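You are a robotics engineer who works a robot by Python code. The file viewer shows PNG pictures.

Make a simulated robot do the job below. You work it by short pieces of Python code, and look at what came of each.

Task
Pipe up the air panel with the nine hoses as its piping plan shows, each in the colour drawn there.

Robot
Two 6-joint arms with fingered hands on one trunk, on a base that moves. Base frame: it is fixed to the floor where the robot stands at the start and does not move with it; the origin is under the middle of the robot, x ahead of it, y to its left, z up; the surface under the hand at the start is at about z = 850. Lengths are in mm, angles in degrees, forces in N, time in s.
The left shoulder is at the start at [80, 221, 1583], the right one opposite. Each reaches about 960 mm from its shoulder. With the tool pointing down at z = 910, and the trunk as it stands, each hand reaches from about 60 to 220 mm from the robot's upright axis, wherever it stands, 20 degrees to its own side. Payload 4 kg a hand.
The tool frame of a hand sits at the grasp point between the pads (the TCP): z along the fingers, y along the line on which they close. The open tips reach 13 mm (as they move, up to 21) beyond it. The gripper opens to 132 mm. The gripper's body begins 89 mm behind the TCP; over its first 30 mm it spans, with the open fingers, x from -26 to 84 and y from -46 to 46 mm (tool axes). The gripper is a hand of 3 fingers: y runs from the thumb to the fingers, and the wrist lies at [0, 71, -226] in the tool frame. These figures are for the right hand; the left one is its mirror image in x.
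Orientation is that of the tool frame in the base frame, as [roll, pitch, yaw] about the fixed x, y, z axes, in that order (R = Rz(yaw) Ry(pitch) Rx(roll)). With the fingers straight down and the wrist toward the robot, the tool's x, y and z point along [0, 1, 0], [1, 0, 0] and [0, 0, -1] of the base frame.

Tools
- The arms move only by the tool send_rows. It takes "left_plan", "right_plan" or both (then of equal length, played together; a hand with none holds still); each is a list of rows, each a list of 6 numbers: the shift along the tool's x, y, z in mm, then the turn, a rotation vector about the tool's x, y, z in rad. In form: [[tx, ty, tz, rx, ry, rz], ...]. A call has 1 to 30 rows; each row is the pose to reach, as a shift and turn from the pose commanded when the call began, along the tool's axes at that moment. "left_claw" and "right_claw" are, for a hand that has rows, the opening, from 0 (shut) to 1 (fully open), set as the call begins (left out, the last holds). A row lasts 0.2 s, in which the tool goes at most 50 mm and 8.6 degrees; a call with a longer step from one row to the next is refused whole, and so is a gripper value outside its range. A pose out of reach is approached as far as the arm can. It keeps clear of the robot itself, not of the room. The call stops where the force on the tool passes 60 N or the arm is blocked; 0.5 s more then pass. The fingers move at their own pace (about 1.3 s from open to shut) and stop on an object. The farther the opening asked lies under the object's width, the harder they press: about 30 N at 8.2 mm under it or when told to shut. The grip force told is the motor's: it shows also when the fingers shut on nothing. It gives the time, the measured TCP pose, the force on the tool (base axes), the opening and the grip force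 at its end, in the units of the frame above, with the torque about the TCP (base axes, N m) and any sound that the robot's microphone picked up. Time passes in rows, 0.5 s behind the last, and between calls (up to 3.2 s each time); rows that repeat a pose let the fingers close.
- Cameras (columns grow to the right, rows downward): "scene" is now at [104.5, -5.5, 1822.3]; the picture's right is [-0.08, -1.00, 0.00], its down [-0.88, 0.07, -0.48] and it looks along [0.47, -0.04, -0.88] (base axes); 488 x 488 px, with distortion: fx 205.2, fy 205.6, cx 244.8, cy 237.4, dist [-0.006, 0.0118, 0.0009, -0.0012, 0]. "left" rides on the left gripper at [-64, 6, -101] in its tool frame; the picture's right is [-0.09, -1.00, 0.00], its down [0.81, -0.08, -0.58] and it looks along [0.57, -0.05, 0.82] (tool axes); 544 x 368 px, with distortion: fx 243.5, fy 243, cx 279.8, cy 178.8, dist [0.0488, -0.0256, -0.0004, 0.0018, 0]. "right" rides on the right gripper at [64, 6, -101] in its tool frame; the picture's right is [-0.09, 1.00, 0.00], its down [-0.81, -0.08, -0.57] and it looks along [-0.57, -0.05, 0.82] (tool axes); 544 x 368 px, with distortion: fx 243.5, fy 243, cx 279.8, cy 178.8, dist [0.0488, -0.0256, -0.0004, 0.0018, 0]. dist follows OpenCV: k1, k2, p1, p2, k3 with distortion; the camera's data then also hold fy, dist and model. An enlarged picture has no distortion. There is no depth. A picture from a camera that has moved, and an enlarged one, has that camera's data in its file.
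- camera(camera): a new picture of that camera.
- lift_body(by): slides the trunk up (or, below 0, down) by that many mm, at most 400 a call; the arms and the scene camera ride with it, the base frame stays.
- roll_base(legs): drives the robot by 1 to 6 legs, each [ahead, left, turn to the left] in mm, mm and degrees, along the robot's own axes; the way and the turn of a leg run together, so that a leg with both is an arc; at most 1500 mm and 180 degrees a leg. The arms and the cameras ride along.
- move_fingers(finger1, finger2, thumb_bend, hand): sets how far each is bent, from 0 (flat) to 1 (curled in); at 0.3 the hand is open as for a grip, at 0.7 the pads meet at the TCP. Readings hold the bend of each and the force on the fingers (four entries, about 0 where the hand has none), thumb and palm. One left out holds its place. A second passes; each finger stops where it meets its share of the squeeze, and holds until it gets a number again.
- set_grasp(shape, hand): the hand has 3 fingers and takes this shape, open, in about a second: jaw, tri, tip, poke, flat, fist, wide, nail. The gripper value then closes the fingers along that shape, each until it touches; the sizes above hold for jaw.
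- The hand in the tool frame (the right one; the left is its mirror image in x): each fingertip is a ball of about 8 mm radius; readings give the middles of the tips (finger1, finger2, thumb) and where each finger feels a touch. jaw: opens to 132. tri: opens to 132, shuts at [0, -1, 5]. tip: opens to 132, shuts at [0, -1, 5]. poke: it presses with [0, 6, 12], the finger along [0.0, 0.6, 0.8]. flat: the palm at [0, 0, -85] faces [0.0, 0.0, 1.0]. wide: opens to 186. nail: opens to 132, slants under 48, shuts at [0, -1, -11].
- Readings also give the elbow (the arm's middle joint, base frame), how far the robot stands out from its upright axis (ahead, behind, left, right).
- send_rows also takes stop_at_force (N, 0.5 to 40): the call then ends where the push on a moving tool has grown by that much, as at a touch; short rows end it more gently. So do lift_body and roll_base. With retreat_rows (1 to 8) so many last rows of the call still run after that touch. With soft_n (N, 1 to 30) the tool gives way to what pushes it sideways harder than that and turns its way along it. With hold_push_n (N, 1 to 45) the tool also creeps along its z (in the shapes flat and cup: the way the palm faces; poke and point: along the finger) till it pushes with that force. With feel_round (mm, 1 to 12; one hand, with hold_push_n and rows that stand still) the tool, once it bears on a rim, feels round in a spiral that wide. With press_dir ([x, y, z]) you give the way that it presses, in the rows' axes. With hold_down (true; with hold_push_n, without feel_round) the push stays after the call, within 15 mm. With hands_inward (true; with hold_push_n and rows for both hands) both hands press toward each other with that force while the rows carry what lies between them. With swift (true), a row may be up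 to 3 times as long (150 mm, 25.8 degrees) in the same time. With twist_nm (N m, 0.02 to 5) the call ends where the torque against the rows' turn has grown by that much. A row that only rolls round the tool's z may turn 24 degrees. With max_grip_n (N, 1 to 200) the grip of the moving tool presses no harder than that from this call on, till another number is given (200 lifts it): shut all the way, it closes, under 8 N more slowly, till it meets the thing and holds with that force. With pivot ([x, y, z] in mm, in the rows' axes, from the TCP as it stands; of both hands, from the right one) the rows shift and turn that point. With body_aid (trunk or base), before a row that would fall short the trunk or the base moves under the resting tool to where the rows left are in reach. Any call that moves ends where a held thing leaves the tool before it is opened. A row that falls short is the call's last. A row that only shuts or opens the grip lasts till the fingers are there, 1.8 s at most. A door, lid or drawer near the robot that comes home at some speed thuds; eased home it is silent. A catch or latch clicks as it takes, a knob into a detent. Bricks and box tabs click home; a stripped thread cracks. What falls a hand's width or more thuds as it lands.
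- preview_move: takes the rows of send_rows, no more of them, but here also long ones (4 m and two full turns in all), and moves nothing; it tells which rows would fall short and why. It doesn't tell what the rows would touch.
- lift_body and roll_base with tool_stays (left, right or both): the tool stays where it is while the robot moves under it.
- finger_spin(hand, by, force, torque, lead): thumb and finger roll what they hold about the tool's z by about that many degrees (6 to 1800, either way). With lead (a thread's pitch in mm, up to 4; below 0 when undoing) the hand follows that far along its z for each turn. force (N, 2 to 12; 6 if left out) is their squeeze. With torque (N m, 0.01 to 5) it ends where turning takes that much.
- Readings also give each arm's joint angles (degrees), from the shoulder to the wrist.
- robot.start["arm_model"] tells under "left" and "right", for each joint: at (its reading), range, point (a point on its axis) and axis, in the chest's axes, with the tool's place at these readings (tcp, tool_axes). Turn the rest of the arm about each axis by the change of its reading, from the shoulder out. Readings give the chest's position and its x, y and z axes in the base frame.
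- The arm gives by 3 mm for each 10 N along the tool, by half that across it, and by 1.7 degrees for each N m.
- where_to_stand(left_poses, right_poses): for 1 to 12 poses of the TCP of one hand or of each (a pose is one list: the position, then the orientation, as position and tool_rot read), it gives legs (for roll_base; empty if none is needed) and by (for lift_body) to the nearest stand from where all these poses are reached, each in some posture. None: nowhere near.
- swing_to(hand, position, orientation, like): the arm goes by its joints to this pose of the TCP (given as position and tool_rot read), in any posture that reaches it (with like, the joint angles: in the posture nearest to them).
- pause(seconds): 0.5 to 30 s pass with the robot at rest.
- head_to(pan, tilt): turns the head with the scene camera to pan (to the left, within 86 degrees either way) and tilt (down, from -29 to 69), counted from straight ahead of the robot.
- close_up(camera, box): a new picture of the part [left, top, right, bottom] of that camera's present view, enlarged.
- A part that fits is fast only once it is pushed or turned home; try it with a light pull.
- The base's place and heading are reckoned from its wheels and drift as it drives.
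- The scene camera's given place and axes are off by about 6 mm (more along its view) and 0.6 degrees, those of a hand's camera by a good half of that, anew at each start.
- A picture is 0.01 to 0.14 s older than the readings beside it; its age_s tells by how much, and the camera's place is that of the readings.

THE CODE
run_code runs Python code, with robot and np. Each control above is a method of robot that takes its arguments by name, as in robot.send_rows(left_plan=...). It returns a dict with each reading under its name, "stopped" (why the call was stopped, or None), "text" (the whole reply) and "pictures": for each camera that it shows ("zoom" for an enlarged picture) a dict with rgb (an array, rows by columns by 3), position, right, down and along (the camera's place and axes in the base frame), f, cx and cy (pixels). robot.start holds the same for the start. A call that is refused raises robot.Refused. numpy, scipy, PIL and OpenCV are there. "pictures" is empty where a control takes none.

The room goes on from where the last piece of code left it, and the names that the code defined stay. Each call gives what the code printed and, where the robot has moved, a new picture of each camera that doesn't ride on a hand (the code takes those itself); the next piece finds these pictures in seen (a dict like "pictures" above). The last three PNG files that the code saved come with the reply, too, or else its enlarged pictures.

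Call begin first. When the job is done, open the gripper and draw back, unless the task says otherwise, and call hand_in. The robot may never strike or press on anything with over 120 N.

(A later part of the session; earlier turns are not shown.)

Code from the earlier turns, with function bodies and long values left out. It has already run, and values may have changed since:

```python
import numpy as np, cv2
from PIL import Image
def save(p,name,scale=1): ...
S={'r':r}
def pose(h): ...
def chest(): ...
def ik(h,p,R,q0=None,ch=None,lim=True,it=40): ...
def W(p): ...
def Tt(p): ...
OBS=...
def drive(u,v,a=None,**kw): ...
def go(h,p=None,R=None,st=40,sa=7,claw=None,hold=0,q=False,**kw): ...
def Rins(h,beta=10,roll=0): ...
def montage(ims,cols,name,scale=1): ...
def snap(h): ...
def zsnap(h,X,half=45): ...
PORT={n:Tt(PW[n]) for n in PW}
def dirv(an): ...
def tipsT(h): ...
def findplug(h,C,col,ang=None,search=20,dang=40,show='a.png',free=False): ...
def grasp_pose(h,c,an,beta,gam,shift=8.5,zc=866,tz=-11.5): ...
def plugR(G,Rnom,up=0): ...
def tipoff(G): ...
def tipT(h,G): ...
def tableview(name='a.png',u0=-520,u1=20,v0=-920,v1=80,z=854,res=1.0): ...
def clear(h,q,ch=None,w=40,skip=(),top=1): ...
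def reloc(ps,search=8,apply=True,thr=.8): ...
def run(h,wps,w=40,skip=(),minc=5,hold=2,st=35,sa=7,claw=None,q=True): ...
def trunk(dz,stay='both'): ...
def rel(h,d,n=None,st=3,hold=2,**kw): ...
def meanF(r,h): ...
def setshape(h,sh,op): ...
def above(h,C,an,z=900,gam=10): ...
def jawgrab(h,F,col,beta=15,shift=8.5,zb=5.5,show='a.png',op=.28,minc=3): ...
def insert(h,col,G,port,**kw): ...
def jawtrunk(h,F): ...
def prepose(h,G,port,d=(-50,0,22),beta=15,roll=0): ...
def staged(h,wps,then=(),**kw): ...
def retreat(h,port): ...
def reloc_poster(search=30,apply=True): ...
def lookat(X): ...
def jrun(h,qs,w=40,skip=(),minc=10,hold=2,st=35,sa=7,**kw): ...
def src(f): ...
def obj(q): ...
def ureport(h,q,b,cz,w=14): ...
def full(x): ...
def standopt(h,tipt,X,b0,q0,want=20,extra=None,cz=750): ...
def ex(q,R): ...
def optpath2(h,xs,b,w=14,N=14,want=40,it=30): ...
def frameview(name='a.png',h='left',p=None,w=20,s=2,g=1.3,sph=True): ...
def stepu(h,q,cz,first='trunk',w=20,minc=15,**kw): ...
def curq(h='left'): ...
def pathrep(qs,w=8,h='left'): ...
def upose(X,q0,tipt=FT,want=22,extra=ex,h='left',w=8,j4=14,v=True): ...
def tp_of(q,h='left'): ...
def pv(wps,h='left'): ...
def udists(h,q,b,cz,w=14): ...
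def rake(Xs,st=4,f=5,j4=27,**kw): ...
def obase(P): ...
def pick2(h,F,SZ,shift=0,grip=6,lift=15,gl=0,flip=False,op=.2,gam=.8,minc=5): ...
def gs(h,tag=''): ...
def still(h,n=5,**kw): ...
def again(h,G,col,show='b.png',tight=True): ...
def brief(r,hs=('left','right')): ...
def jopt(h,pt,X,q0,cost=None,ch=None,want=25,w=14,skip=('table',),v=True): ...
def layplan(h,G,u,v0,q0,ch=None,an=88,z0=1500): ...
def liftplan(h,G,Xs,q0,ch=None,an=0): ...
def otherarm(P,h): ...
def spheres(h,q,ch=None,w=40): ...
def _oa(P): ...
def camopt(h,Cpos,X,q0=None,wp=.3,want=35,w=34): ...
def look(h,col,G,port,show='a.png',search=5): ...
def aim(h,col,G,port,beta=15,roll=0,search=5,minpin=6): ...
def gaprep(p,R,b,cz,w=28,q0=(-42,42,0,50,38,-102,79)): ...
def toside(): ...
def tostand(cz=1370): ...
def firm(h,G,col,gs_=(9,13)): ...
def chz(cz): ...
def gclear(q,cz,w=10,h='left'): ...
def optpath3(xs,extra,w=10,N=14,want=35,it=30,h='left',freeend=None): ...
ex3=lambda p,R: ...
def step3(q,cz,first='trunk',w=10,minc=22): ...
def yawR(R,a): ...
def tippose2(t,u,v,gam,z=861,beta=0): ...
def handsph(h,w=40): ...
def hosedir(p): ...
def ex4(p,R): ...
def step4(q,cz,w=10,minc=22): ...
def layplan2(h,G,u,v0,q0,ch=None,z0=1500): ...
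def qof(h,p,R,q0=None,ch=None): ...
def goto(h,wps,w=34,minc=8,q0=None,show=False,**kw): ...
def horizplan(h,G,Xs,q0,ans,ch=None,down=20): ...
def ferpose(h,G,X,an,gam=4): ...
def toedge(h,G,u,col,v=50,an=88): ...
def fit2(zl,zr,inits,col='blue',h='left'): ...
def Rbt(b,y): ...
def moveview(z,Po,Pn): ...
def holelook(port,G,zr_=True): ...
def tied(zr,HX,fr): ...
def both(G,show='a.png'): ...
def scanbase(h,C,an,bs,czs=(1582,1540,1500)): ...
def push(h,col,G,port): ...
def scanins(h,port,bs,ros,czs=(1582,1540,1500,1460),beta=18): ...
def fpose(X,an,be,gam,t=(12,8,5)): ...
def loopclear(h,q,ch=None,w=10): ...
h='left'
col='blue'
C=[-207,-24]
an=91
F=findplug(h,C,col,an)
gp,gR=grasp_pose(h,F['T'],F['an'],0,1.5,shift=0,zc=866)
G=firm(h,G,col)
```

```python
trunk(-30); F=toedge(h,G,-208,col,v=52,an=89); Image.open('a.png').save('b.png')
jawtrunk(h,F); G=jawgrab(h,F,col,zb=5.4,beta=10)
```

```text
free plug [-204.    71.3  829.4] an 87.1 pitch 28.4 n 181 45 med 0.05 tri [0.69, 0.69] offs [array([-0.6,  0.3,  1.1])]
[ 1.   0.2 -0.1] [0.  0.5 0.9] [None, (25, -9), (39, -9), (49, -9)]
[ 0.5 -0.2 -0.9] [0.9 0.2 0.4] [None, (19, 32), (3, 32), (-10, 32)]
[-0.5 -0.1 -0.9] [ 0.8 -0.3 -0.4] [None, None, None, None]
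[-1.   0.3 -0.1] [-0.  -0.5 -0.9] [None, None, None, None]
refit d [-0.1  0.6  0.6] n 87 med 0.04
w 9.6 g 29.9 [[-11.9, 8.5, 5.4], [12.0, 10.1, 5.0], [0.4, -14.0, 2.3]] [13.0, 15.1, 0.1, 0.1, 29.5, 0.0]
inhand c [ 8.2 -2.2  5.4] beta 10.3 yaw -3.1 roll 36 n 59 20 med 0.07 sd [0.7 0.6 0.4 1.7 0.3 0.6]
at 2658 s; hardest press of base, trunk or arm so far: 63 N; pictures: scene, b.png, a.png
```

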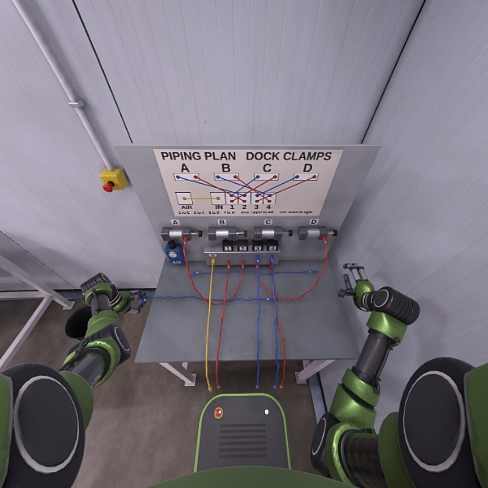

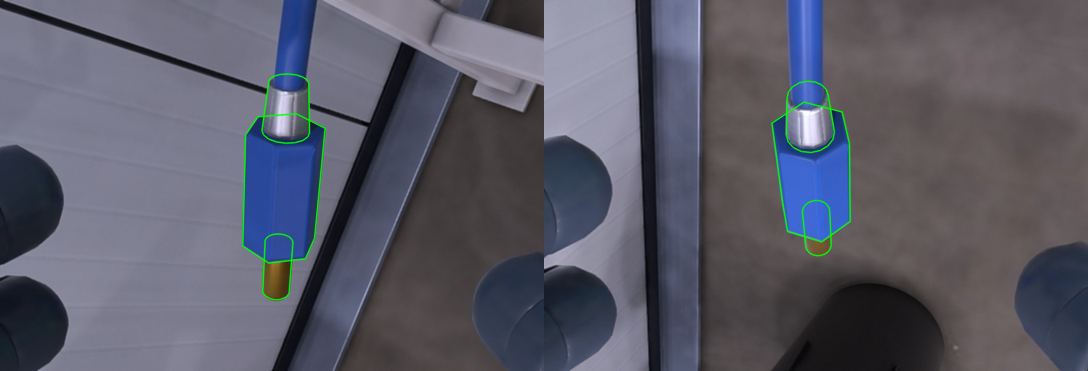

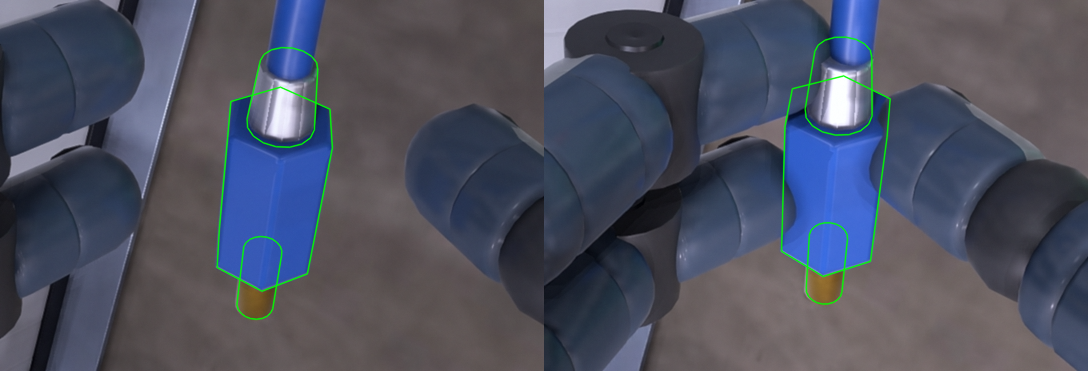

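```python
still(h,3,left_claw=0,max_grip_n=18); gs(h)
tp,tR=pose(h); run(h,[(tp+[0,10,50],tR)],w=14,st=20); print(chest()[0])
qs=liftplan(h,G,[(-215,170,890),(-240,290,900),(-280,410,915)],curq(h),an=85)
jrun(h,qs,w=14,st=35); gs(h); tableview(u0=-560,v1=230); G=again(h,G,col,None)
```

```text
w 8.7 g 17.6 ff [8.1, 9.4] 18.9 tips [[-11.9, 8.5, 5.4], [12.0, 10.1, 5.0], [0.1, -15.1, 3.2]] touch [[-11.2, 2.1, 4.0], [11.1, 5.2, 5.3], [0.2, -9.2, 3.9]] F [ 0.2  0.1 -0.1]
[ -75.2   -9.4 1502.8]
q [ 41.  21.   0.  67.  -8. -91. -34.] pt [-215.  170.  890.] z [0.54, 0.13, -0.83] x [-0.12, 0.99, 0.08] (183, 'apron', 'cam')
q [ 51.  27.   0.  58.  -9. -78. -38.] pt [-240.  290.  900.] z [0.61, 0.28, -0.74] x [-0.2, 0.96, 0.2] (255, 'apron', 'cam')
q [ 61.  38.   0.  40.  -9. -62. -42.] pt [-280.  410.  915.] z [0.63, 0.39, -0.67] x [-0.27, 0.92, 0.29] (270, 'arm', 'up')
jrun left 12 (77, 'table', 'finger')
left T [-286.   422.7  919.7] F [-1.1 -0.3 -0.8] w 8.9 g 17.6 q [ 61  38   0  40  -9 -62 -42]
 w 8.9 g 17.6 ff [8.0, 9.3] 18.5 tips [[-11.9, 8.5, 5.4], [12.4, 10.7, 6.3], [0.1, -15.1, 3.2]] touch [[-11.0, 2.4, 3.5], [11.3, 5.0, 4.3], [0.3, -9.0, 4.3]] F [-0.2  0.8 -0.4]
inhand c [ 8.2 -2.5  6.1] beta 9.8 yaw -2.7 roll 37 n 62 med 0.07
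at 2663 s; hardest press of base, trunk or arm so far: 63 N; pictures: scene, a.png
```

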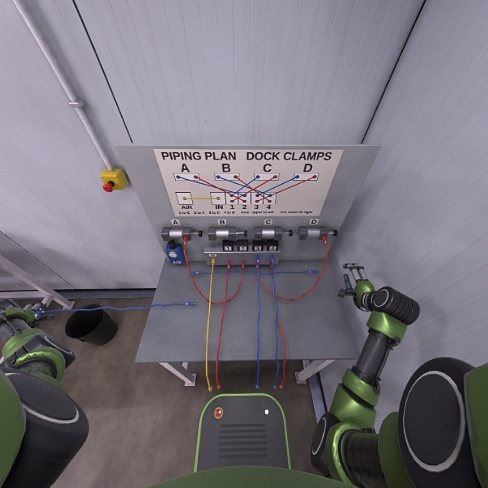

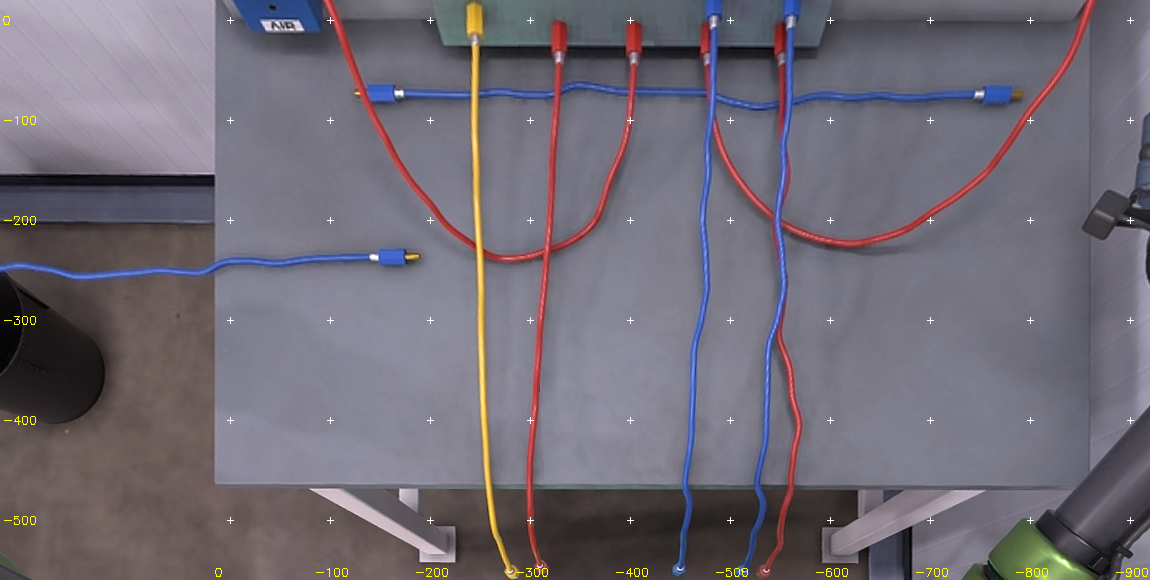

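```python
qs=liftplan(h,G,[(-290,385,1050)],curq(h),an=75); jrun(h,qs,w=14,st=35,hold=0); trunk(1582-chest()[0][2])
qs=liftplan(h,G,[(-300,280,1220)],curq(h),an=70)
qs+=liftplan(h,G,[(-315,100,1370)],qs[-1],an=40); qs+=liftplan(h,G,[(-325,-80,1440),(-340,-160,1530)],qs[-1],an=0)
jrun(h,qs,w=14,st=35); gs(h); G=again(h,G,col,None)
drive(-950,-400,tool_stays='right'); vt=-385
qs=liftplan(h,G,[(-530,-300,1520),(-530,vt,1420),(-530,vt,1250),(-530,vt,1030)],curq(h))
jrun(h,qs,w=14); gs(h); G=again(h,G,col,'b.png'); tableview(u0=-660,v1=130);
```

```text
q [ 63.  39.   0.  63.  -3. -95. -59.] pt [-290.  385. 1050.] z [0.66, 0.15, -0.74] x [-0.07, 0.99, 0.14] (270, 'arm', 'up')
jrun left 5 (270, 'arm', 'up')
left T [-289.8  399.5 1051.9] F [ 0.2 -1.  -0.8] w 8.6 g 18.2 q [ 63  38   0  64  -3 -94 -58]
q [  64.   23.    0.  101.   10. -107.  -62.] pt [-300.  280. 1220.] z [0.83, 0.09, -0.55] x [0.02, 0.98, 0.19] (268, 'arm', 'up')
q [  64.    8.    0.  139.   33. -107.  -61.] pt [-315.  100. 1370.] z [0.98, -0.09, -0.15] x [0.15, 0.89, 0.44] (268, 'arm', 'up')
q [  57.    4.    0.  139.   73. -107.  -59.] pt [-325.  -80. 1440.] z [0.7, -0.67, 0.25] x [0.59, 0.74, 0.31] (268, 'arm', 'up')
q [  46.   12.    0.  139.   92. -107.  -42.] pt [-340. -160. 1530.] z [0.41, -0.81, 0.43] x [0.83, 0.53, 0.21] (268, 'arm', 'up')
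jrun left 26 (268, 'arm', 'up')
left T [-330.4 -153.2 1535.1] F [-0.4  0.5 -0.1] w 8.6 g 18.2 q [  46   12    0  139   92 -107  -42]
 w 8.6 g 18.2 ff [6.6, 9.7] 18.6 tips [[-11.9, 8.5, 5.4], [12.4, 10.7, 6.3], [0.1, -15.1, 3.2]] touch [[-11.5, 2.0, 4.0], [10.5, 5.3, 4.8], [-0.1, -9.1, 4.5]] F [ 0.  -0.5  0.4]
inhand c [ 9.3 -2.3  7.6] beta 10.2 yaw -1.8 roll 34 n 57 med 0.04
base [-942.5 -403.4   -0.6] None [735.0, 290.0, 507.0, 427.0]
q [  23.   11.    0.  139.   88. -107.  -38.] pt [-530. -300. 1520.] z [0.16, -0.9, 0.41] x [0.97, 0.23, 0.11] (281, 'arm', 'up')
q [   7.    1.    0.  139.   68. -107.  -43.] pt [-530. -385. 1420.] z [0.2, -0.95, 0.22] x [0.98, 0.21, 0.02] (281, 'arm', 'up')
q [  -3.  -11.    0.  139.   31. -107.  -51.] pt [-530. -385. 1250.] z [0.37, -0.89, -0.28] x [0.93, 0.37, 0.05] (279, 'arm', 'tip')
q [-18. -13.   0. 115.   2. -94. -52.] pt [-530. -385. 1030.] z [0.31, -0.66, -0.69] x [0.94, 0.34, 0.09] (215, 'apron', 'finger')
jrun left 20 (171, 'table', 'finger')
left T [-518.6 -381.  1034.6] F [0.9 0.6 0.1] w 8.6 g 17.5 q [-18 -12   0 115   2 -94 -52]
 w 8.6 g 17.5 ff [6.6, 9.8] 18.2 tips [[-11.9, 8.5, 5.4], [12.4, 10.7, 6.3], [0.1, -15.1, 3.2]] touch [[-10.7, 2.9, 4.1], [11.1, 5.4, 5.4], [0.0, -9.0, 4.4]] F [-0.2  0.1 -0.6]
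inhand c [ 9.2 -2.3  7. ] beta 8.8 yaw -1.8 roll 35 n 60 med 0.05
at 2686 s; hardest press of base, trunk or arm so far: 63 N; pictures: scene, b.png, a.png
```

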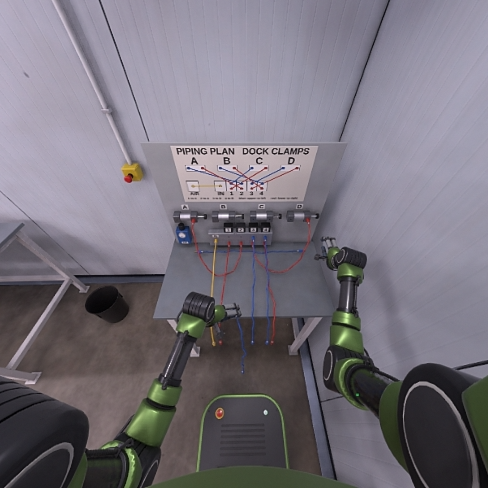

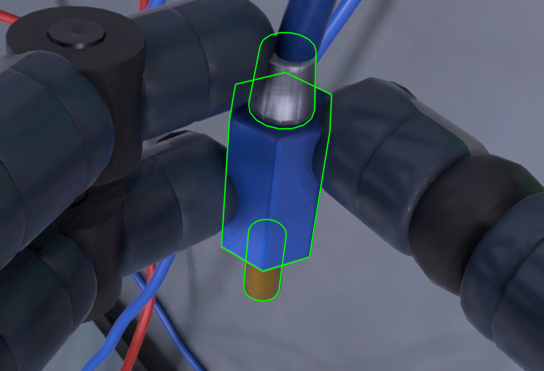

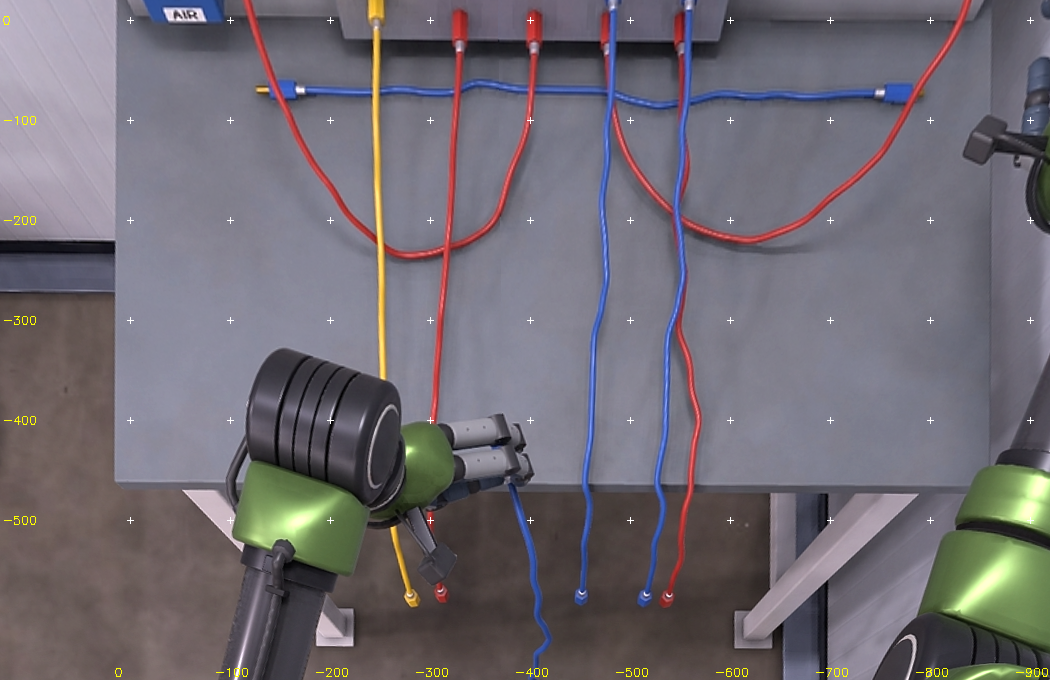

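```python
qs=liftplan(h,G,[(-420,-380,1010),(-330,-385,1010)],curq(h)); jrun(h,qs,w=14)
drive(-740,-400,tool_stays='both'); lookat([0,-400,1100]); reloc_poster(); gs(h)
G=again(h,G,col,None); port='U2'; RO=-5; BE=np.degrees(np.arcsin(G['Rt'][2,0])); v=PORT[port][1]
pp=prepose(h,G,port,roll=RO,beta=BE); fin=prepose(h,G,port,(13,0,0),roll=RO,beta=BE)
for cz in(1582,1550,1520):
    q,e=ik(h,*fin,ch=chz(cz),lim=False); print(cz,np.round(q),e,clear(h,q,chz(cz),w=14,top=4))
C_,r_,nm=spheres(h,q,chz(cz),14); P=Tt(C_); 
for p_,rr,n_ in zip(P,r_,nm):
    if p_[0]+rr>-75: print(n_,p_.round(),rr,round(p_[0]+rr))
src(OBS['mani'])
```

```text
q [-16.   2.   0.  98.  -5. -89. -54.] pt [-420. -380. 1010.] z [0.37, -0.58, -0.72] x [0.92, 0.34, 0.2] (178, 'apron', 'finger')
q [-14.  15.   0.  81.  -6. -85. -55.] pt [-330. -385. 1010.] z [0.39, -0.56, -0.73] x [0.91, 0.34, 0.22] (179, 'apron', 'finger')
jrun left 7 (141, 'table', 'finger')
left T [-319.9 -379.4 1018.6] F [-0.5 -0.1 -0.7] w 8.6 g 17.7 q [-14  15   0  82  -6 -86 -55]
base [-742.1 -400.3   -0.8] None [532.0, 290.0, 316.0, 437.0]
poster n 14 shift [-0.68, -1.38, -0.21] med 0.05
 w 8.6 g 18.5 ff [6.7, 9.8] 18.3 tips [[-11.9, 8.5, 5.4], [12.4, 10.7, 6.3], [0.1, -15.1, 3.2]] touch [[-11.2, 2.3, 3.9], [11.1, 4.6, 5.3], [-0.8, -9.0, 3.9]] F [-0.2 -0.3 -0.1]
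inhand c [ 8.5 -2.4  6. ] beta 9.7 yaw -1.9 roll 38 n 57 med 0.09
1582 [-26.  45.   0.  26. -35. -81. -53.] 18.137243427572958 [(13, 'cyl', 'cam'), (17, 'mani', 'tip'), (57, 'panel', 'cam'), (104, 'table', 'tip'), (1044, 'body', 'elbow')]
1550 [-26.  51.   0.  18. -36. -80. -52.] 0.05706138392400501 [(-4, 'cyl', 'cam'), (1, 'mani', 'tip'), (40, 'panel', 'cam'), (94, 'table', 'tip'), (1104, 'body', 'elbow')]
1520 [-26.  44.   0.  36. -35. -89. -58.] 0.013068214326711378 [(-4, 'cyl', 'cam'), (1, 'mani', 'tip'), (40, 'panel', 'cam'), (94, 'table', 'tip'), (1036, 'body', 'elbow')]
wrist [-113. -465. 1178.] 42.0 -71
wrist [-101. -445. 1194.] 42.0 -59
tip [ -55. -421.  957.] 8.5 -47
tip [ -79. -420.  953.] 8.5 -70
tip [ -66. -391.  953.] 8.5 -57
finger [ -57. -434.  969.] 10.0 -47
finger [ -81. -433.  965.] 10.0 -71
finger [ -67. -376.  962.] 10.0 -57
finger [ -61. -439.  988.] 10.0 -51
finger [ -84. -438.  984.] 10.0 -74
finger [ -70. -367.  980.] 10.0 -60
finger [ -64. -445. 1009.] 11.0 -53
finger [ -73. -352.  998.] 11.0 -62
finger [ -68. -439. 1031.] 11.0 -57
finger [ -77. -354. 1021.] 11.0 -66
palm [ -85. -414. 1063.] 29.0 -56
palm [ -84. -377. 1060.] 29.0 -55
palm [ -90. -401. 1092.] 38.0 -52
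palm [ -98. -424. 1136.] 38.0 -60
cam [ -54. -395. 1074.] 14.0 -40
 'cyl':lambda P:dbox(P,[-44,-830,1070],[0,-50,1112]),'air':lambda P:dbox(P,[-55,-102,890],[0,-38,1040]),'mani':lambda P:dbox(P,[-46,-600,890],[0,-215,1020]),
at 2699 s; hardest press of base, trunk or arm so far: 63 N; pictures: scene, 2327_zoom.png, 2329_zoom.png, 2331_zoom.png
```

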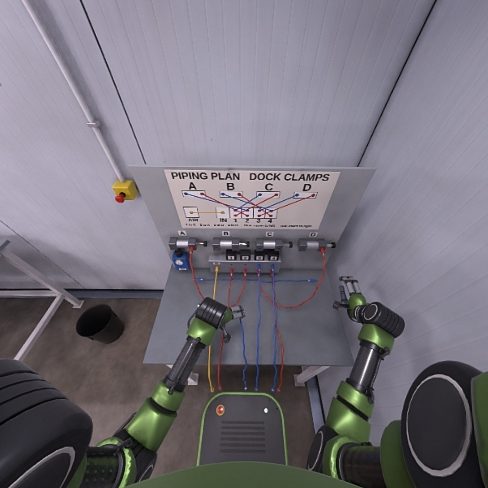

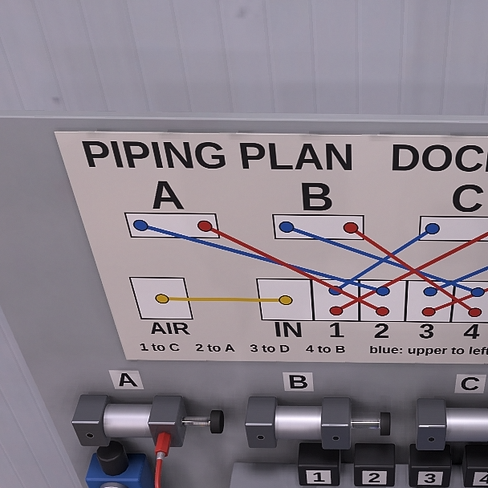

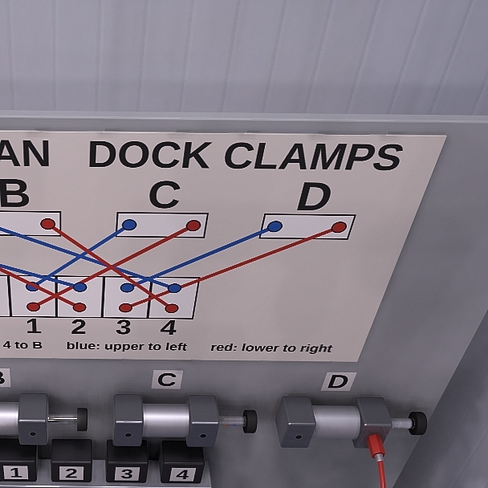

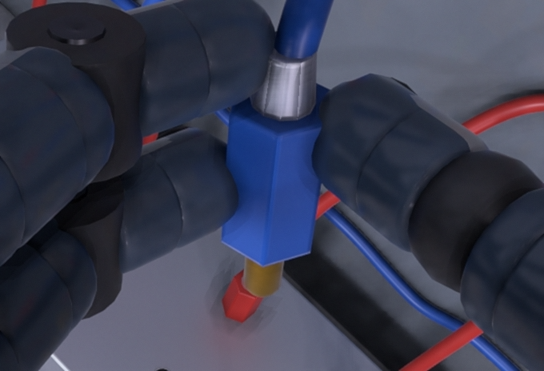

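```python
def aim(h,col,G,port,beta=15,roll=0,search=5,minpin=6,up=0):
    R=plugR(G,Rins(h,beta,roll),up); run(h,[(W(PORT[port]+[-14,0,0])-R@tipoff(G),R)],w=14,st=12,hold=3,minc=5)
    G,f=look(h,col,G,port,None,search); im0=G['im']
    if not f or G['npin']<minpin: Image.fromarray(im0).save('a.png'); raise RuntimeError('no hole or pin')
    R=plugR(G,pose(h)[1],up); go(h,W(f[0]+[-8,0,0])-R@tipoff(G),R,st=4,hold=3,q=True)
    G,f2=look(h,col,G,port,None,search); montage([im0,G['im']],2,'a.png')
    if f2 and abs(f2[1]-3.7)<.2 and f2[3]<.08: f=f2
    G['hole']=f[0]; G['err']=f[0]-tipT(h,G); print('err',G['err']); return G
def prepose(h,G,port,d=(-50,0,22),beta=15,roll=0,up=0):
    R=plugR(G,Rins(h,beta,roll),up); return W(PORT[port]+np.array(d))-R@tipoff(G),R
RO=0; UP=3
pp=prepose(h,G,port,roll=RO,beta=BE,up=UP); fin=prepose(h,G,port,(18,0,0),roll=RO,beta=BE,up=UP)
q,e=ik(h,*prepose(h,G,port,(13,0,0),roll=RO,beta=BE,up=UP),ch=chz(1510),lim=False); print(np.round(q),e,clear(h,q,chz(1510),w=14,top=3))
staged(h,[(W([-210,v+10,1015]),Rins(h,28,RO)),pp],then=[fin],w=14,st=22,hold=3); reloc([snap(h)])
still(h,4,left_claw=0,max_grip_n=28); gs(h); G=again(h,G,col,None)
G=aim(h,col,G,port,roll=RO,beta=BE,up=UP)
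```

```text
[-28.  44.   0.  37. -41. -91. -56.] 0.011734182584696603 [(1, 'mani', 'tip'), (3, 'cyl', 'cam'), (47, 'panel', 'tip'), (1016, 'body', 'elbow')]
staged [1578. 1578. 1507.] [14, 14, 11]
reloc: too few 1
 w 9.0 g 27.9 ff [11.3, 13.7] 27.4 tips [[-11.9, 8.5, 5.4], [11.9, 10.0, 5.0], [0.3, -14.2, 3.1]] touch [[-10.9, 2.0, 3.9], [11.2, 4.8, 5.1], [0.2, -8.7, 4.1]] F [-0.5 -0.  -0.7]
inhand c [ 9.1 -2.3  7.2] beta 8.4 yaw -2.1 roll 36 n 56 med 0.07
inhand c [ 9.8 -2.4  8. ] beta 8.5 yaw -2.1 roll 36 n 56 22 med 0.06 sd [0.7 0.7 0.1 1.8 0.3 0.6]
  tip-port [-12.3  -2.5  -0.6] dir [0.2 2.9] hole (array([ 0. , -1.2,  2.4]), np.float64(3.67), 60, 0.03)
inhand c [10.1 -2.4  8.5] beta 7.8 yaw -2.2 roll 35 n 55 22 med 0.09 sd [0.7 0.7 0.1 1.9 0.3 0.7]
  tip-port [-9.6 -0.2  2.8] dir [0.3 3.6] hole (array([0. , 0. , 0.9]), np.float64(3.75), 46, 0.02)
err [ 9.6  0.3 -1.9]
at 2712 s; hardest press of base, trunk or arm so far: 63 N; pictures: scene, a.png
```

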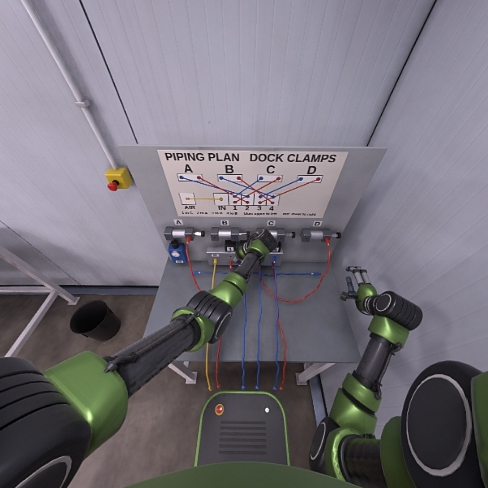

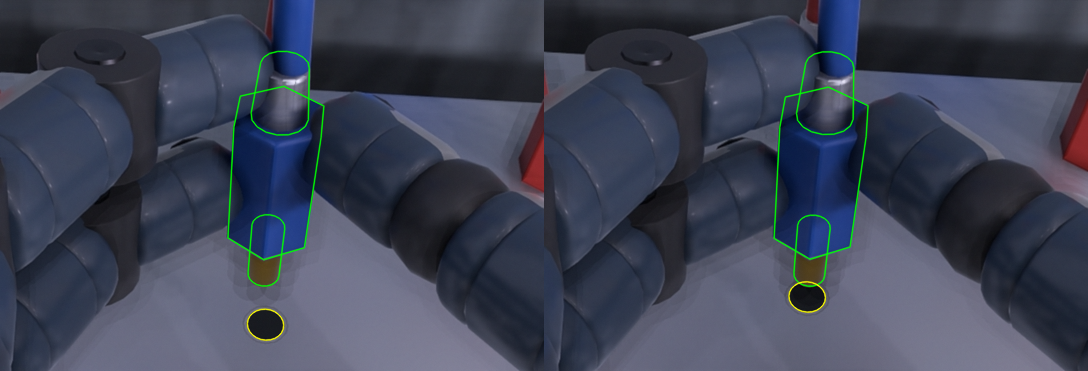

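```python
G['err']=G['err']+[0,0,-.4]; insert(h,col,G,port)
```

```text
push 6.4:-2,0,-0 7.5:-4,0,0 8.6:-6,-1,-0 11.2:-5,-0,-1 11.6:-9,-1,1 13.4:-12,0,1 13.2:-17,1,3 13.5:-19,1,2 17.3:-16,1,2 ['heard: snap']
 pull [-3.5  0.4  4.1] depth 17.4 ['hardest press of base, trunk or arm so far: 63 N', 'stops so far: 1']
 seated U2 [-11.8  -0.2  -0.6] n 68
at 2735 s; hardest press of base, trunk or arm so far: 63 N; pictures: scene, b.png
```

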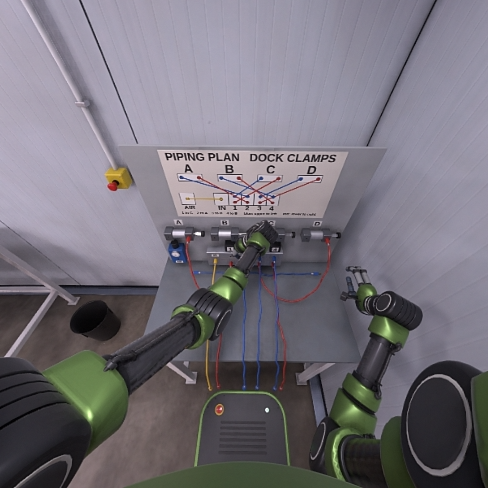

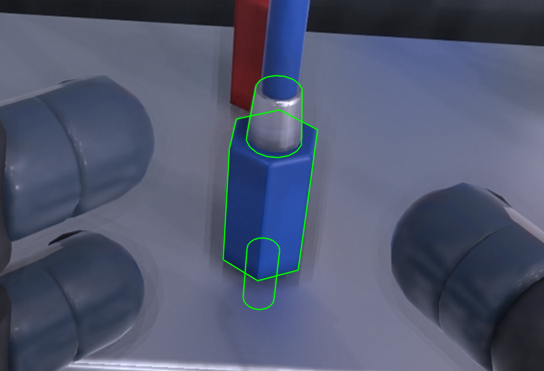

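```python
retreat(h,port); lookat([0,-400,1100]); reloc_poster(); BEt,GAt=-42,28
trunk(1470-chest()[0][2]); setshape(h,'jaw',.25)
goto(h,[fpose([-200,-40,940],85,BEt,55),fpose([-130,-90,905],90,BEt,42,t=(0,0,5)),fpose([-88,-125,898],90,BEt,38,t=(0,0,5))],show=True)
print(loopclear(h,curq(h),w=33)); F=findplug(h,[-73,-151],col,90)
```

```text
staged [1510. 1510. 1510.] [11, 9, 9]
poster n 14 shift [-0.09, 0.02, -0.03] med 0.04
[  41.    5.    0.   88.   42. -109.  -31.] [[-217.0, -27.0, 1050.0], [-211.0, -39.0, 987.0]]
[  29.   18.    0.   69.   38. -105.  -24.] [[-187.0, -58.0, 932.0], [-161.0, -71.0, 919.0]]
[  23.   25.    0.   57.   38. -101.  -23.] [[-123.0, -97.0, 906.0], [-108.0, -109.0, 903.0]]
jrun left 13 (3, 'air', 'finger')
Traceback (most recent call last):
  File "code345", line 3, in <module>
    goto(h,[fpose([-200,-40,940],85,BEt,55),fpose([-130,-90,905],90,BEt,42,t=(0,0,5)),fpose([-88,-125,898],90,BEt,38,t=(0,0,5))],show=True)
    ~~~~^^^^^^^^^^^^^^^^^^^^^^^^^^^^^^^^^^^^^^^^^^^^^^^^^^^^^^^^^^^^^^^^^^^^^^^^^^^^^^^^^^^^^^^^^^^^^^^^^^^^^^^^^^^^^^^^^^^^^^^^^^^^^^^^^^^
  File "code249", line 10, in goto
    return jrun(h,qs,w=w,minc=minc,**kw)
  File "code112", line 11, in jrun
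    if cl[0]<minc: raise RuntimeError('unsafe')
                   ^^^^^^^^^^^^^^^^^^^^^^^^^^^^
RuntimeError: unsafe
at 2746 s; hardest press of base, trunk or arm so far: 63 N; pictures: scene, 2371_zoom.png, 2373_zoom.png
```

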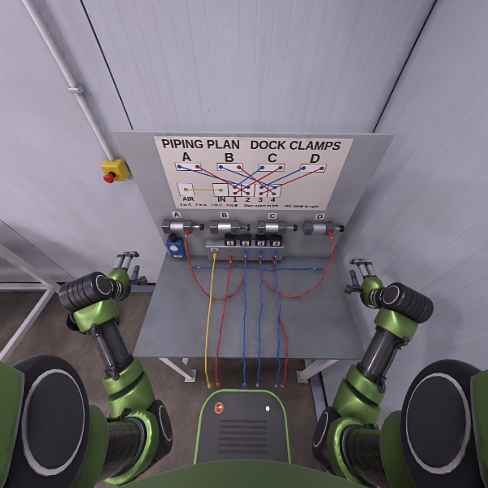

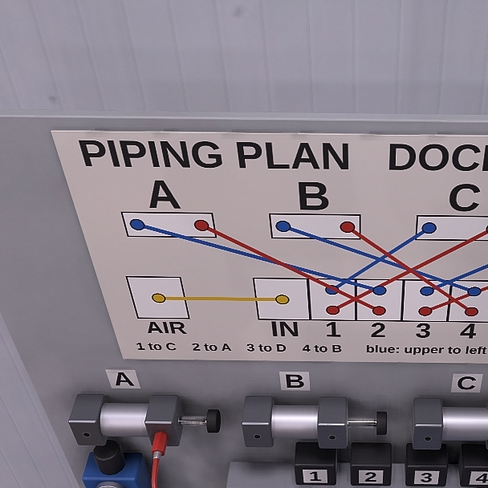

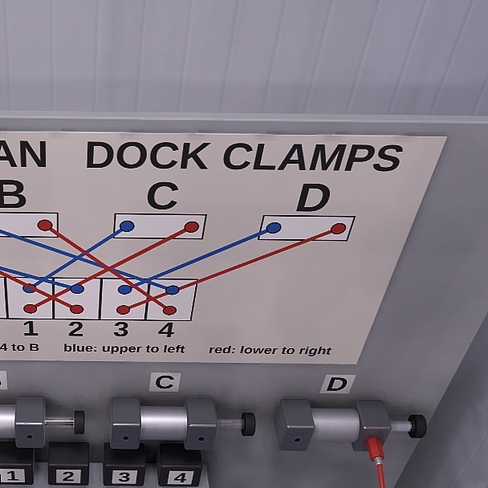

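```python
goto(h,[fpose([-200,-40,940],85,BEt,55),fpose([-135,-90,905],90,BEt,44,t=(0,0,5)),fpose([-104,-125,896],90,BEt,40,t=(0,0,5))],show=True)
print(loopclear(h,curq(h),w=33)); F=findplug(h,[-73,-151],col,90)
```

```text
[  41.    5.    0.   88.   42. -109.  -31.] [[-217.0, -27.0, 1050.0], [-211.0, -39.0, 987.0]]
[  30.   16.    0.   71.   39. -103.  -24.] [[-189.0, -59.0, 932.0], [-165.0, -72.0, 919.0]]
[  24.   21.    0.   63.   39. -101.  -22.] [[-132.0, -98.0, 905.0], [-121.0, -109.0, 902.0]]
jrun left 13 (20, 'air', 'finger')
left T [-106.8 -121.2  897.7] F [-0.2  0.4  0. ] w 33.1 g 0.0 q [  24   21    0   64   38 -101  -22]
(22, 'cam')
plug blue coarse 0.81 [ -75.  -153.8  858.3] rpy [-0.9 -2.2 91. ] n 113 49 med 0.11
at 2749 s; hardest press of base, trunk or arm so far: 63 N; pictures: scene, a.png
```

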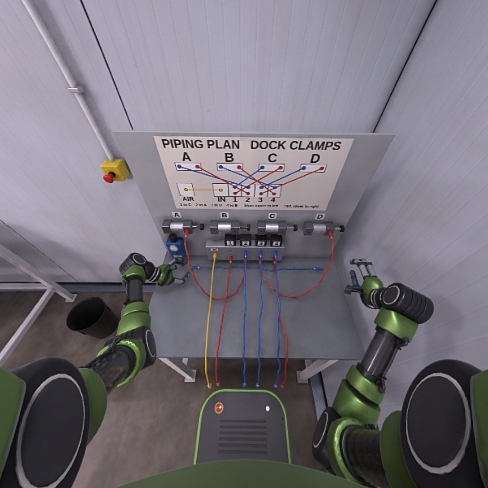

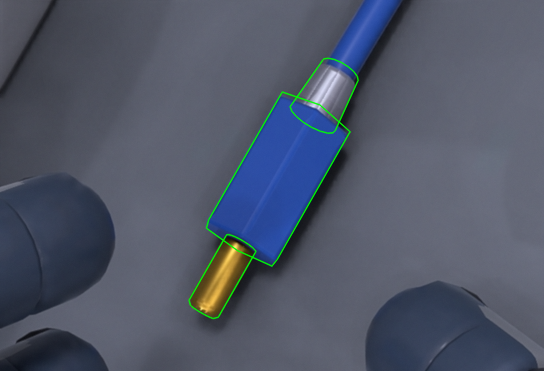

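```python
still(h,6,left_claw=0,max_grip_n=10); t2=np.array(S['r']['left_fingertips'][1]); print(S['r']['left_fingertips'])
Xf=F['T']-21*dirv(F['an'])+[1,0,0]; an=F['an']; GAt=30
run(h,[fpose([Xf[0]-12,Xf[1]+8,886],an,BEt,GAt+4,t2),fpose([Xf[0],Xf[1],878],an,BEt,GAt,t2)],w=5,st=10,skip=('table',),hold=3); F0=meanF(S['r'],h); print(tipsT(h)-[Xf[0],Xf[1],850],clear(h,curq(h),w=5,skip=('table','apron'),top=3),loopclear(h,curq(h)))
r=rel(h,[0,0,-14],st=1.2,stop_at_force=1.5,hold=0); r=still(h,3); print(tipsT(h)-[Xf[0],Xf[1],850],meanF(S['r'],h)-F0); gs(h)
save(zsnap(h,W(Xf),60),'b.png',1.2)
```

```text
[[-11.7, 1.7, 5.2], [12.2, 3.1, 3.6], [-0.6, -4.5, 2.5]]
[[ -1.3 -18.7  41.5]
 [ -1.1   0.4  27. ]
 [ -8.1 -11.2  33.4]] [(24, 'air', 'finger'), (27, 'mani', 'tip'), (48, 'cyl', 'wrist'), (999, 'body', 'elbow')] (-6, 'palm')
[[  0.4 -20.6  31.9]
 [  0.6  -1.5  17.4]
 [ -6.4 -13.   23.8]] [-0.  -0.7  1.4]
 w 0.0 g 10.1 ff [0.1, 0.0] 0.0 tips [[-11.7, 1.7, 5.2], [12.2, 3.1, 3.6], [-0.6, -4.5, 2.5]] touch None F [-0.1 -0.5  1.1]
at 2757 s; hardest press of base, trunk or arm so far: 63 N; pictures: scene, b.png
```

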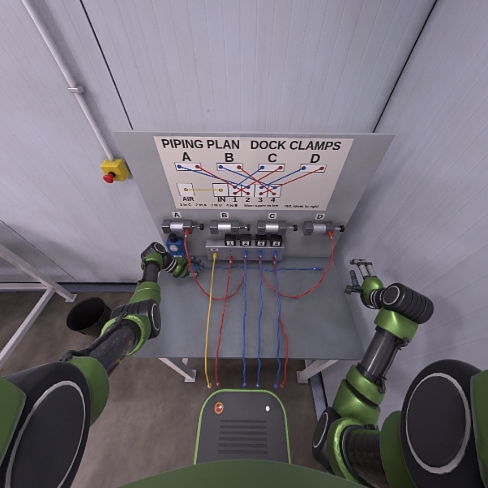

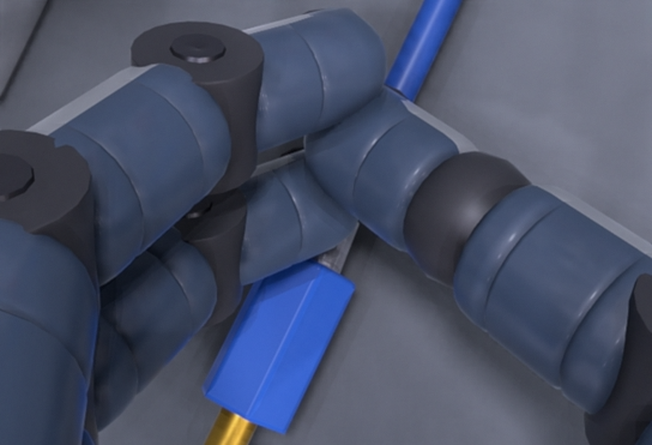

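```python
zt=tipsT(h)[1][2]-1.0
run(h,[fpose([-77,-158,zt],98,BEt,GAt,t2),fpose([-86,-138,zt],110,BEt,GAt,t2),fpose([-103,-115,zt],122,BEt,GAt,t2)],w=5,st=4,sa=2.5,skip=('table',),hold=2); print(meanF(S['r'],h)-F0,tipsT(h)[1])
save(zsnap(h,W(tipsT(h)[1]),70),'b.png',1.2)
```

```text
[ 1.1 -1.   2.6] [-103.1 -114.8  865.8]
at 2762 s; hardest press of base, trunk or arm so far: 63 N; pictures: scene, b.png
```

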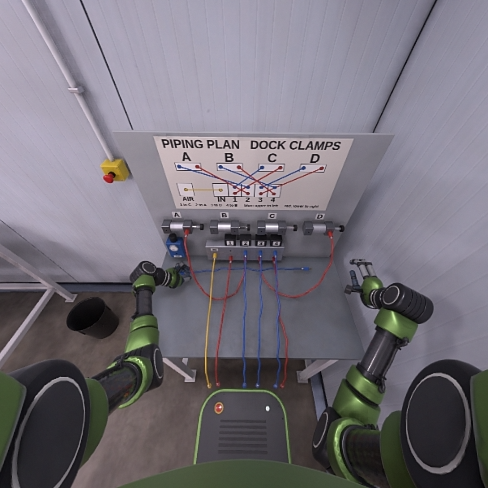

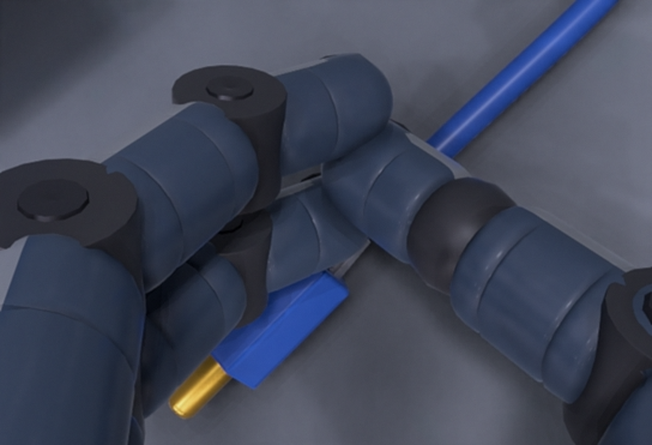

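```python
run(h,[fpose([-140,-82,zt],118,BEt,GAt,t2),fpose([-188,-48,zt],114,BEt,GAt,t2)],w=5,st=5,sa=2.5,skip=('table',),hold=2); print(meanF(S['r'],h)-F0,tipsT(h)[1])
save(zsnap(h,W(tipsT(h)[1]),70),'b.png',1.2)
rel(h,[0,-3,30],st=8); rel(h,[-15,20,15],st=15); tableview(u0=-600,v1=130);
```

```text
[ 1.2 -1.4  3.3] [-188.5  -48.8  868.2]
at 2769 s; hardest press of base, trunk or arm so far: 63 N; pictures: scene, b.png, a.png
```

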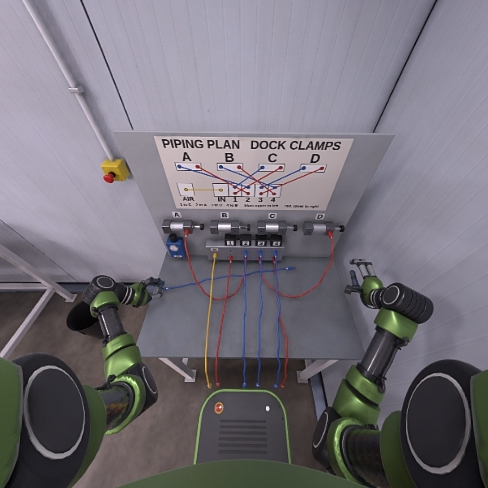

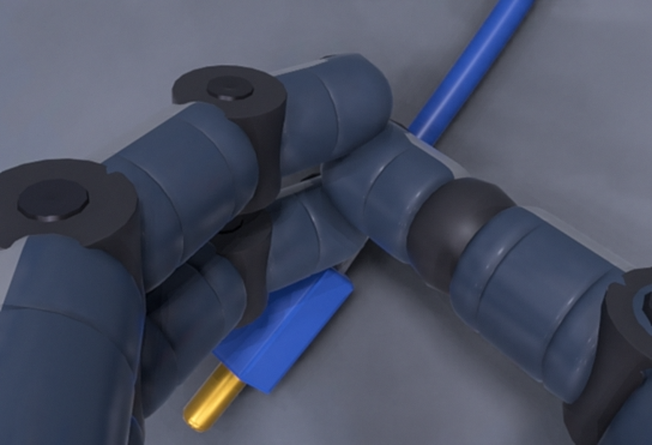

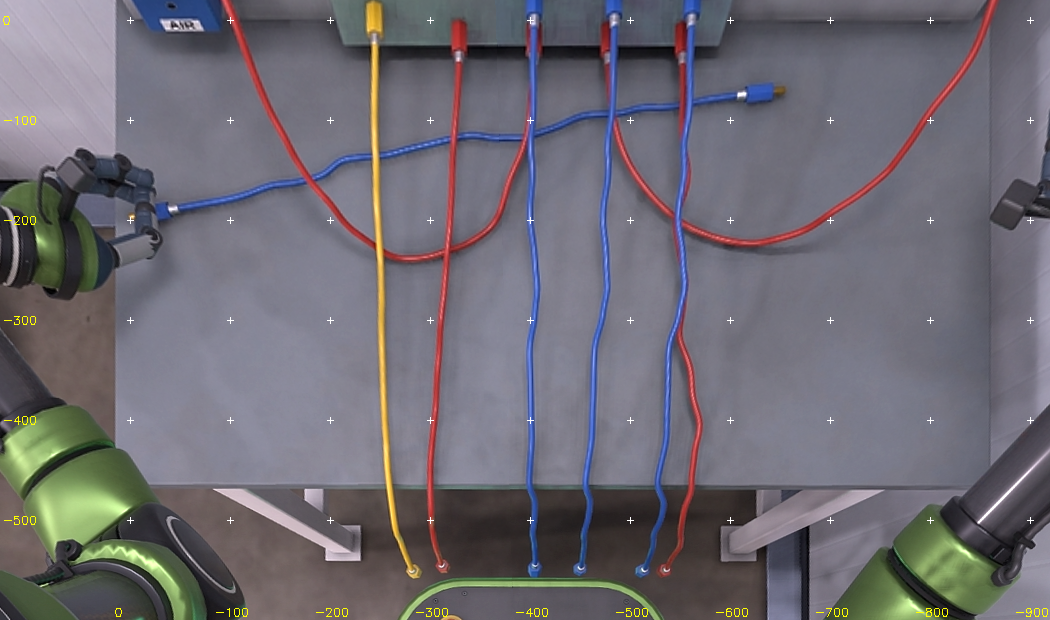

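```python
C=[-192,-27]; an=101
setshape(h,'nail',.25); trunk(1525-chest()[0][2])
goto(h,[above(h,[-200,-18],an,z=912,gam=30),above(h,C,an,z=898,gam=19)],show=True)
F=findplug(h,C,col,an); F['col']=col
gp,gR=grasp_pose(h,F['T'],F['an'],0,1.5,shift=0,zc=866)
for dz in(-8,0,14): q,e=ik(h,gp+[0,0,dz],gR,q0=curq(h),lim=False); print(np.round(q),e,clear(h,q,w=26,skip=('table','apron')))
```

```text
[  21.    9.    0.   85.   -2. -104.  -10.] [[-211.0, -39.0, 906.0], [-210.0, -30.0, 903.0]]
[  19.   17.    0.   72.   -3. -110.   -8.] [[-200.0, -21.0, 908.0], [-197.0, -24.0, 903.0]]
jrun left 9 (34, 'table', 'finger')
left T [-191.6  -28.3  899.1] F [-0.3 -0.4  0.4] w 32.2 g 0.1 q [  18   17    0   72   -3 -110   -8]
plug blue coarse 0.78 [-192.8  -28.4  856.6] rpy [ -1.7   0.5 100.5] n 106 33 med 0.04
[ 17.  43.   0.  17.  -4. -98.  -6.] 0.04114616302766486 (36, 'air', 'wrist')
[  17.   39.    0.   26.   -4. -104.   -6.] 0.010496796640558671 (39, 'air', 'wrist')
[  17.   36.    0.   35.   -4. -109.   -6.] 0.010926435199420274 (41, 'cyl', 'wrist')
at 2776 s; hardest press of base, trunk or arm so far: 63 N; pictures: scene, a.png
```

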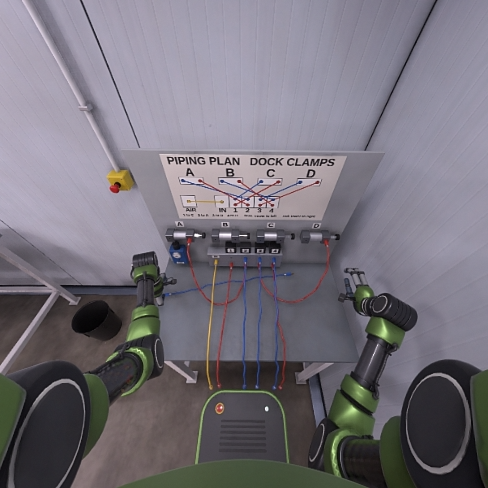

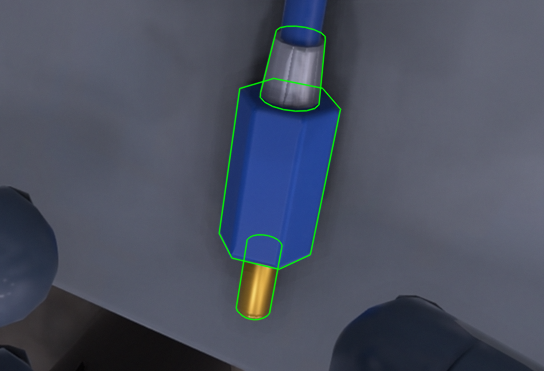

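```python
trunk(-6); G=pick2(h,F,850,shift=0,minc=8,gam=1.5,lift=13); G=firm(h,G,col)
goto(h,[ferpose(h,G,[-198,0,880],98,13),ferpose(h,G,[-206,48,878],96,15)],w=10,st=12,stop_at_force=3,minc=3); gs(h)
if S['r']['left_grip_width']>4:
    trunk(-25); F=toedge(h,G,-207,col,v=52,an=96)
```

```text
down: tips z [859.8 858.6 859.3] mid err [-0.5 -2.4]
shut w 11.7 g 5.2 ff [1.9, 2.4] 4.8 tips [[-12.3, 13.6, -10.8], [12.0, 12.4, -11.0], [-1.0, -13.6, -12.4]] touch [[-11.1, 7.7, -7.8], [10.8, 7.1, -8.1], [0.0, -7.8, -9.8]] F [-0.6 -0.6  2.6]
lift w 9.1 g 6.4 ff [1.9, 1.9] 3.4 tips [[-12.1, 12.6, -11.0], [12.4, 12.4, -11.2], [-0.7, -12.4, -12.9]] touch [[-9.8, 7.2, -5.8], [9.0, 6.0, -5.3], [-0.4, -5.9, -9.7]] F [-0.   0.1 -0.3]
inhand c [ 3.8 -0.6 -4.2] beta 0.6 yaw -2.6 roll 3 n 54 25 med 0.04 sd [0.5 0.1 0.6 2.  0.6 0.2]
g9 w 7.7 g 9.6 ff [3.5, 3.8] 6.7 tips [[-12.1, 12.6, -11.0], [12.7, 11.0, -10.4], [-0.7, -12.4, -12.9]] touch [[-8.8, 7.3, -5.3], [7.9, 6.7, -5.2], [0.6, -6.6, -8.5]] F [-0.  -0.2 -0.3]
g13 w 7.2 g 12.7 ff [5.3, 5.8] 10.4 tips [[-12.1, 12.6, -11.0], [12.7, 11.0, -10.4], [0.2, -12.5, -11.4]] touch [[-8.6, 6.0, -4.4], [8.0, 6.1, -4.2], [-0.1, -5.8, -9.0]] F [-0.1 -0.3 -0.3]
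inhand c [ 3.8 -0.9 -4. ] beta 1.6 yaw -2.6 roll 5 n 52 med 0.04
wait w 6.3 g 12.9 ff [5.2, 6.2] 11.0 tips [[-12.1, 12.7, -11.5], [12.4, 10.7, -11.4], [0.2, -12.5, -11.4]] touch [[-9.1, 7.4, -3.3], [7.2, 5.9, -3.7], [-0.5, -6.5, -8.6]] F [ 0.  -0.1 -0.2]
inhand c [ 3.8 -1.3 -3.7] beta 0.5 yaw -2.0 roll 2 n 51 med 0.05
jrun left 10 (17, 'table', 'tip')
left T [-207.5   68.5  874.8] F [ 0.1 -0.5 -1.1] w 6.3 g 13.6 q [  29   25    0   57   -9 -105  -23]
 w 6.3 g 13.6 ff [5.4, 6.4] 11.1 tips [[-12.1, 12.7, -11.5], [12.4, 10.7, -11.4], [0.2, -12.5, -11.4]] touch [[-9.1, 7.0, -3.7], [7.5, 5.4, -4.5], [0.0, -6.9, -7.6]] F [-0.   0.  -0.3]
free plug [-208.4   71.2  829.5] an 100.0 pitch 28.7 n 187 49 med 0.07 tri [0.14, 0.14] offs [array([-1.4, -0. ,  0.5])]
[ 0.9  0.4 -0.2] [-0.   0.5  0.9] [(6, -29), (30, -29), (41, -29), (45, -29)]
[ 0.4 -0.1 -0.9] [0.9 0.4 0.4] [None, (16, 25), (1, 25), (-12, 25)]
[-0.5 -0.2 -0.8] [ 0.9 -0.1 -0.5] [None, None, None, None]
[-1.   0.1 -0.1] [ 0.  -0.5 -0.9] [None, None, None, None]
at 2812 s; hardest press of base, trunk or arm so far: 63 N; pictures: scene, b.png, a.png
```

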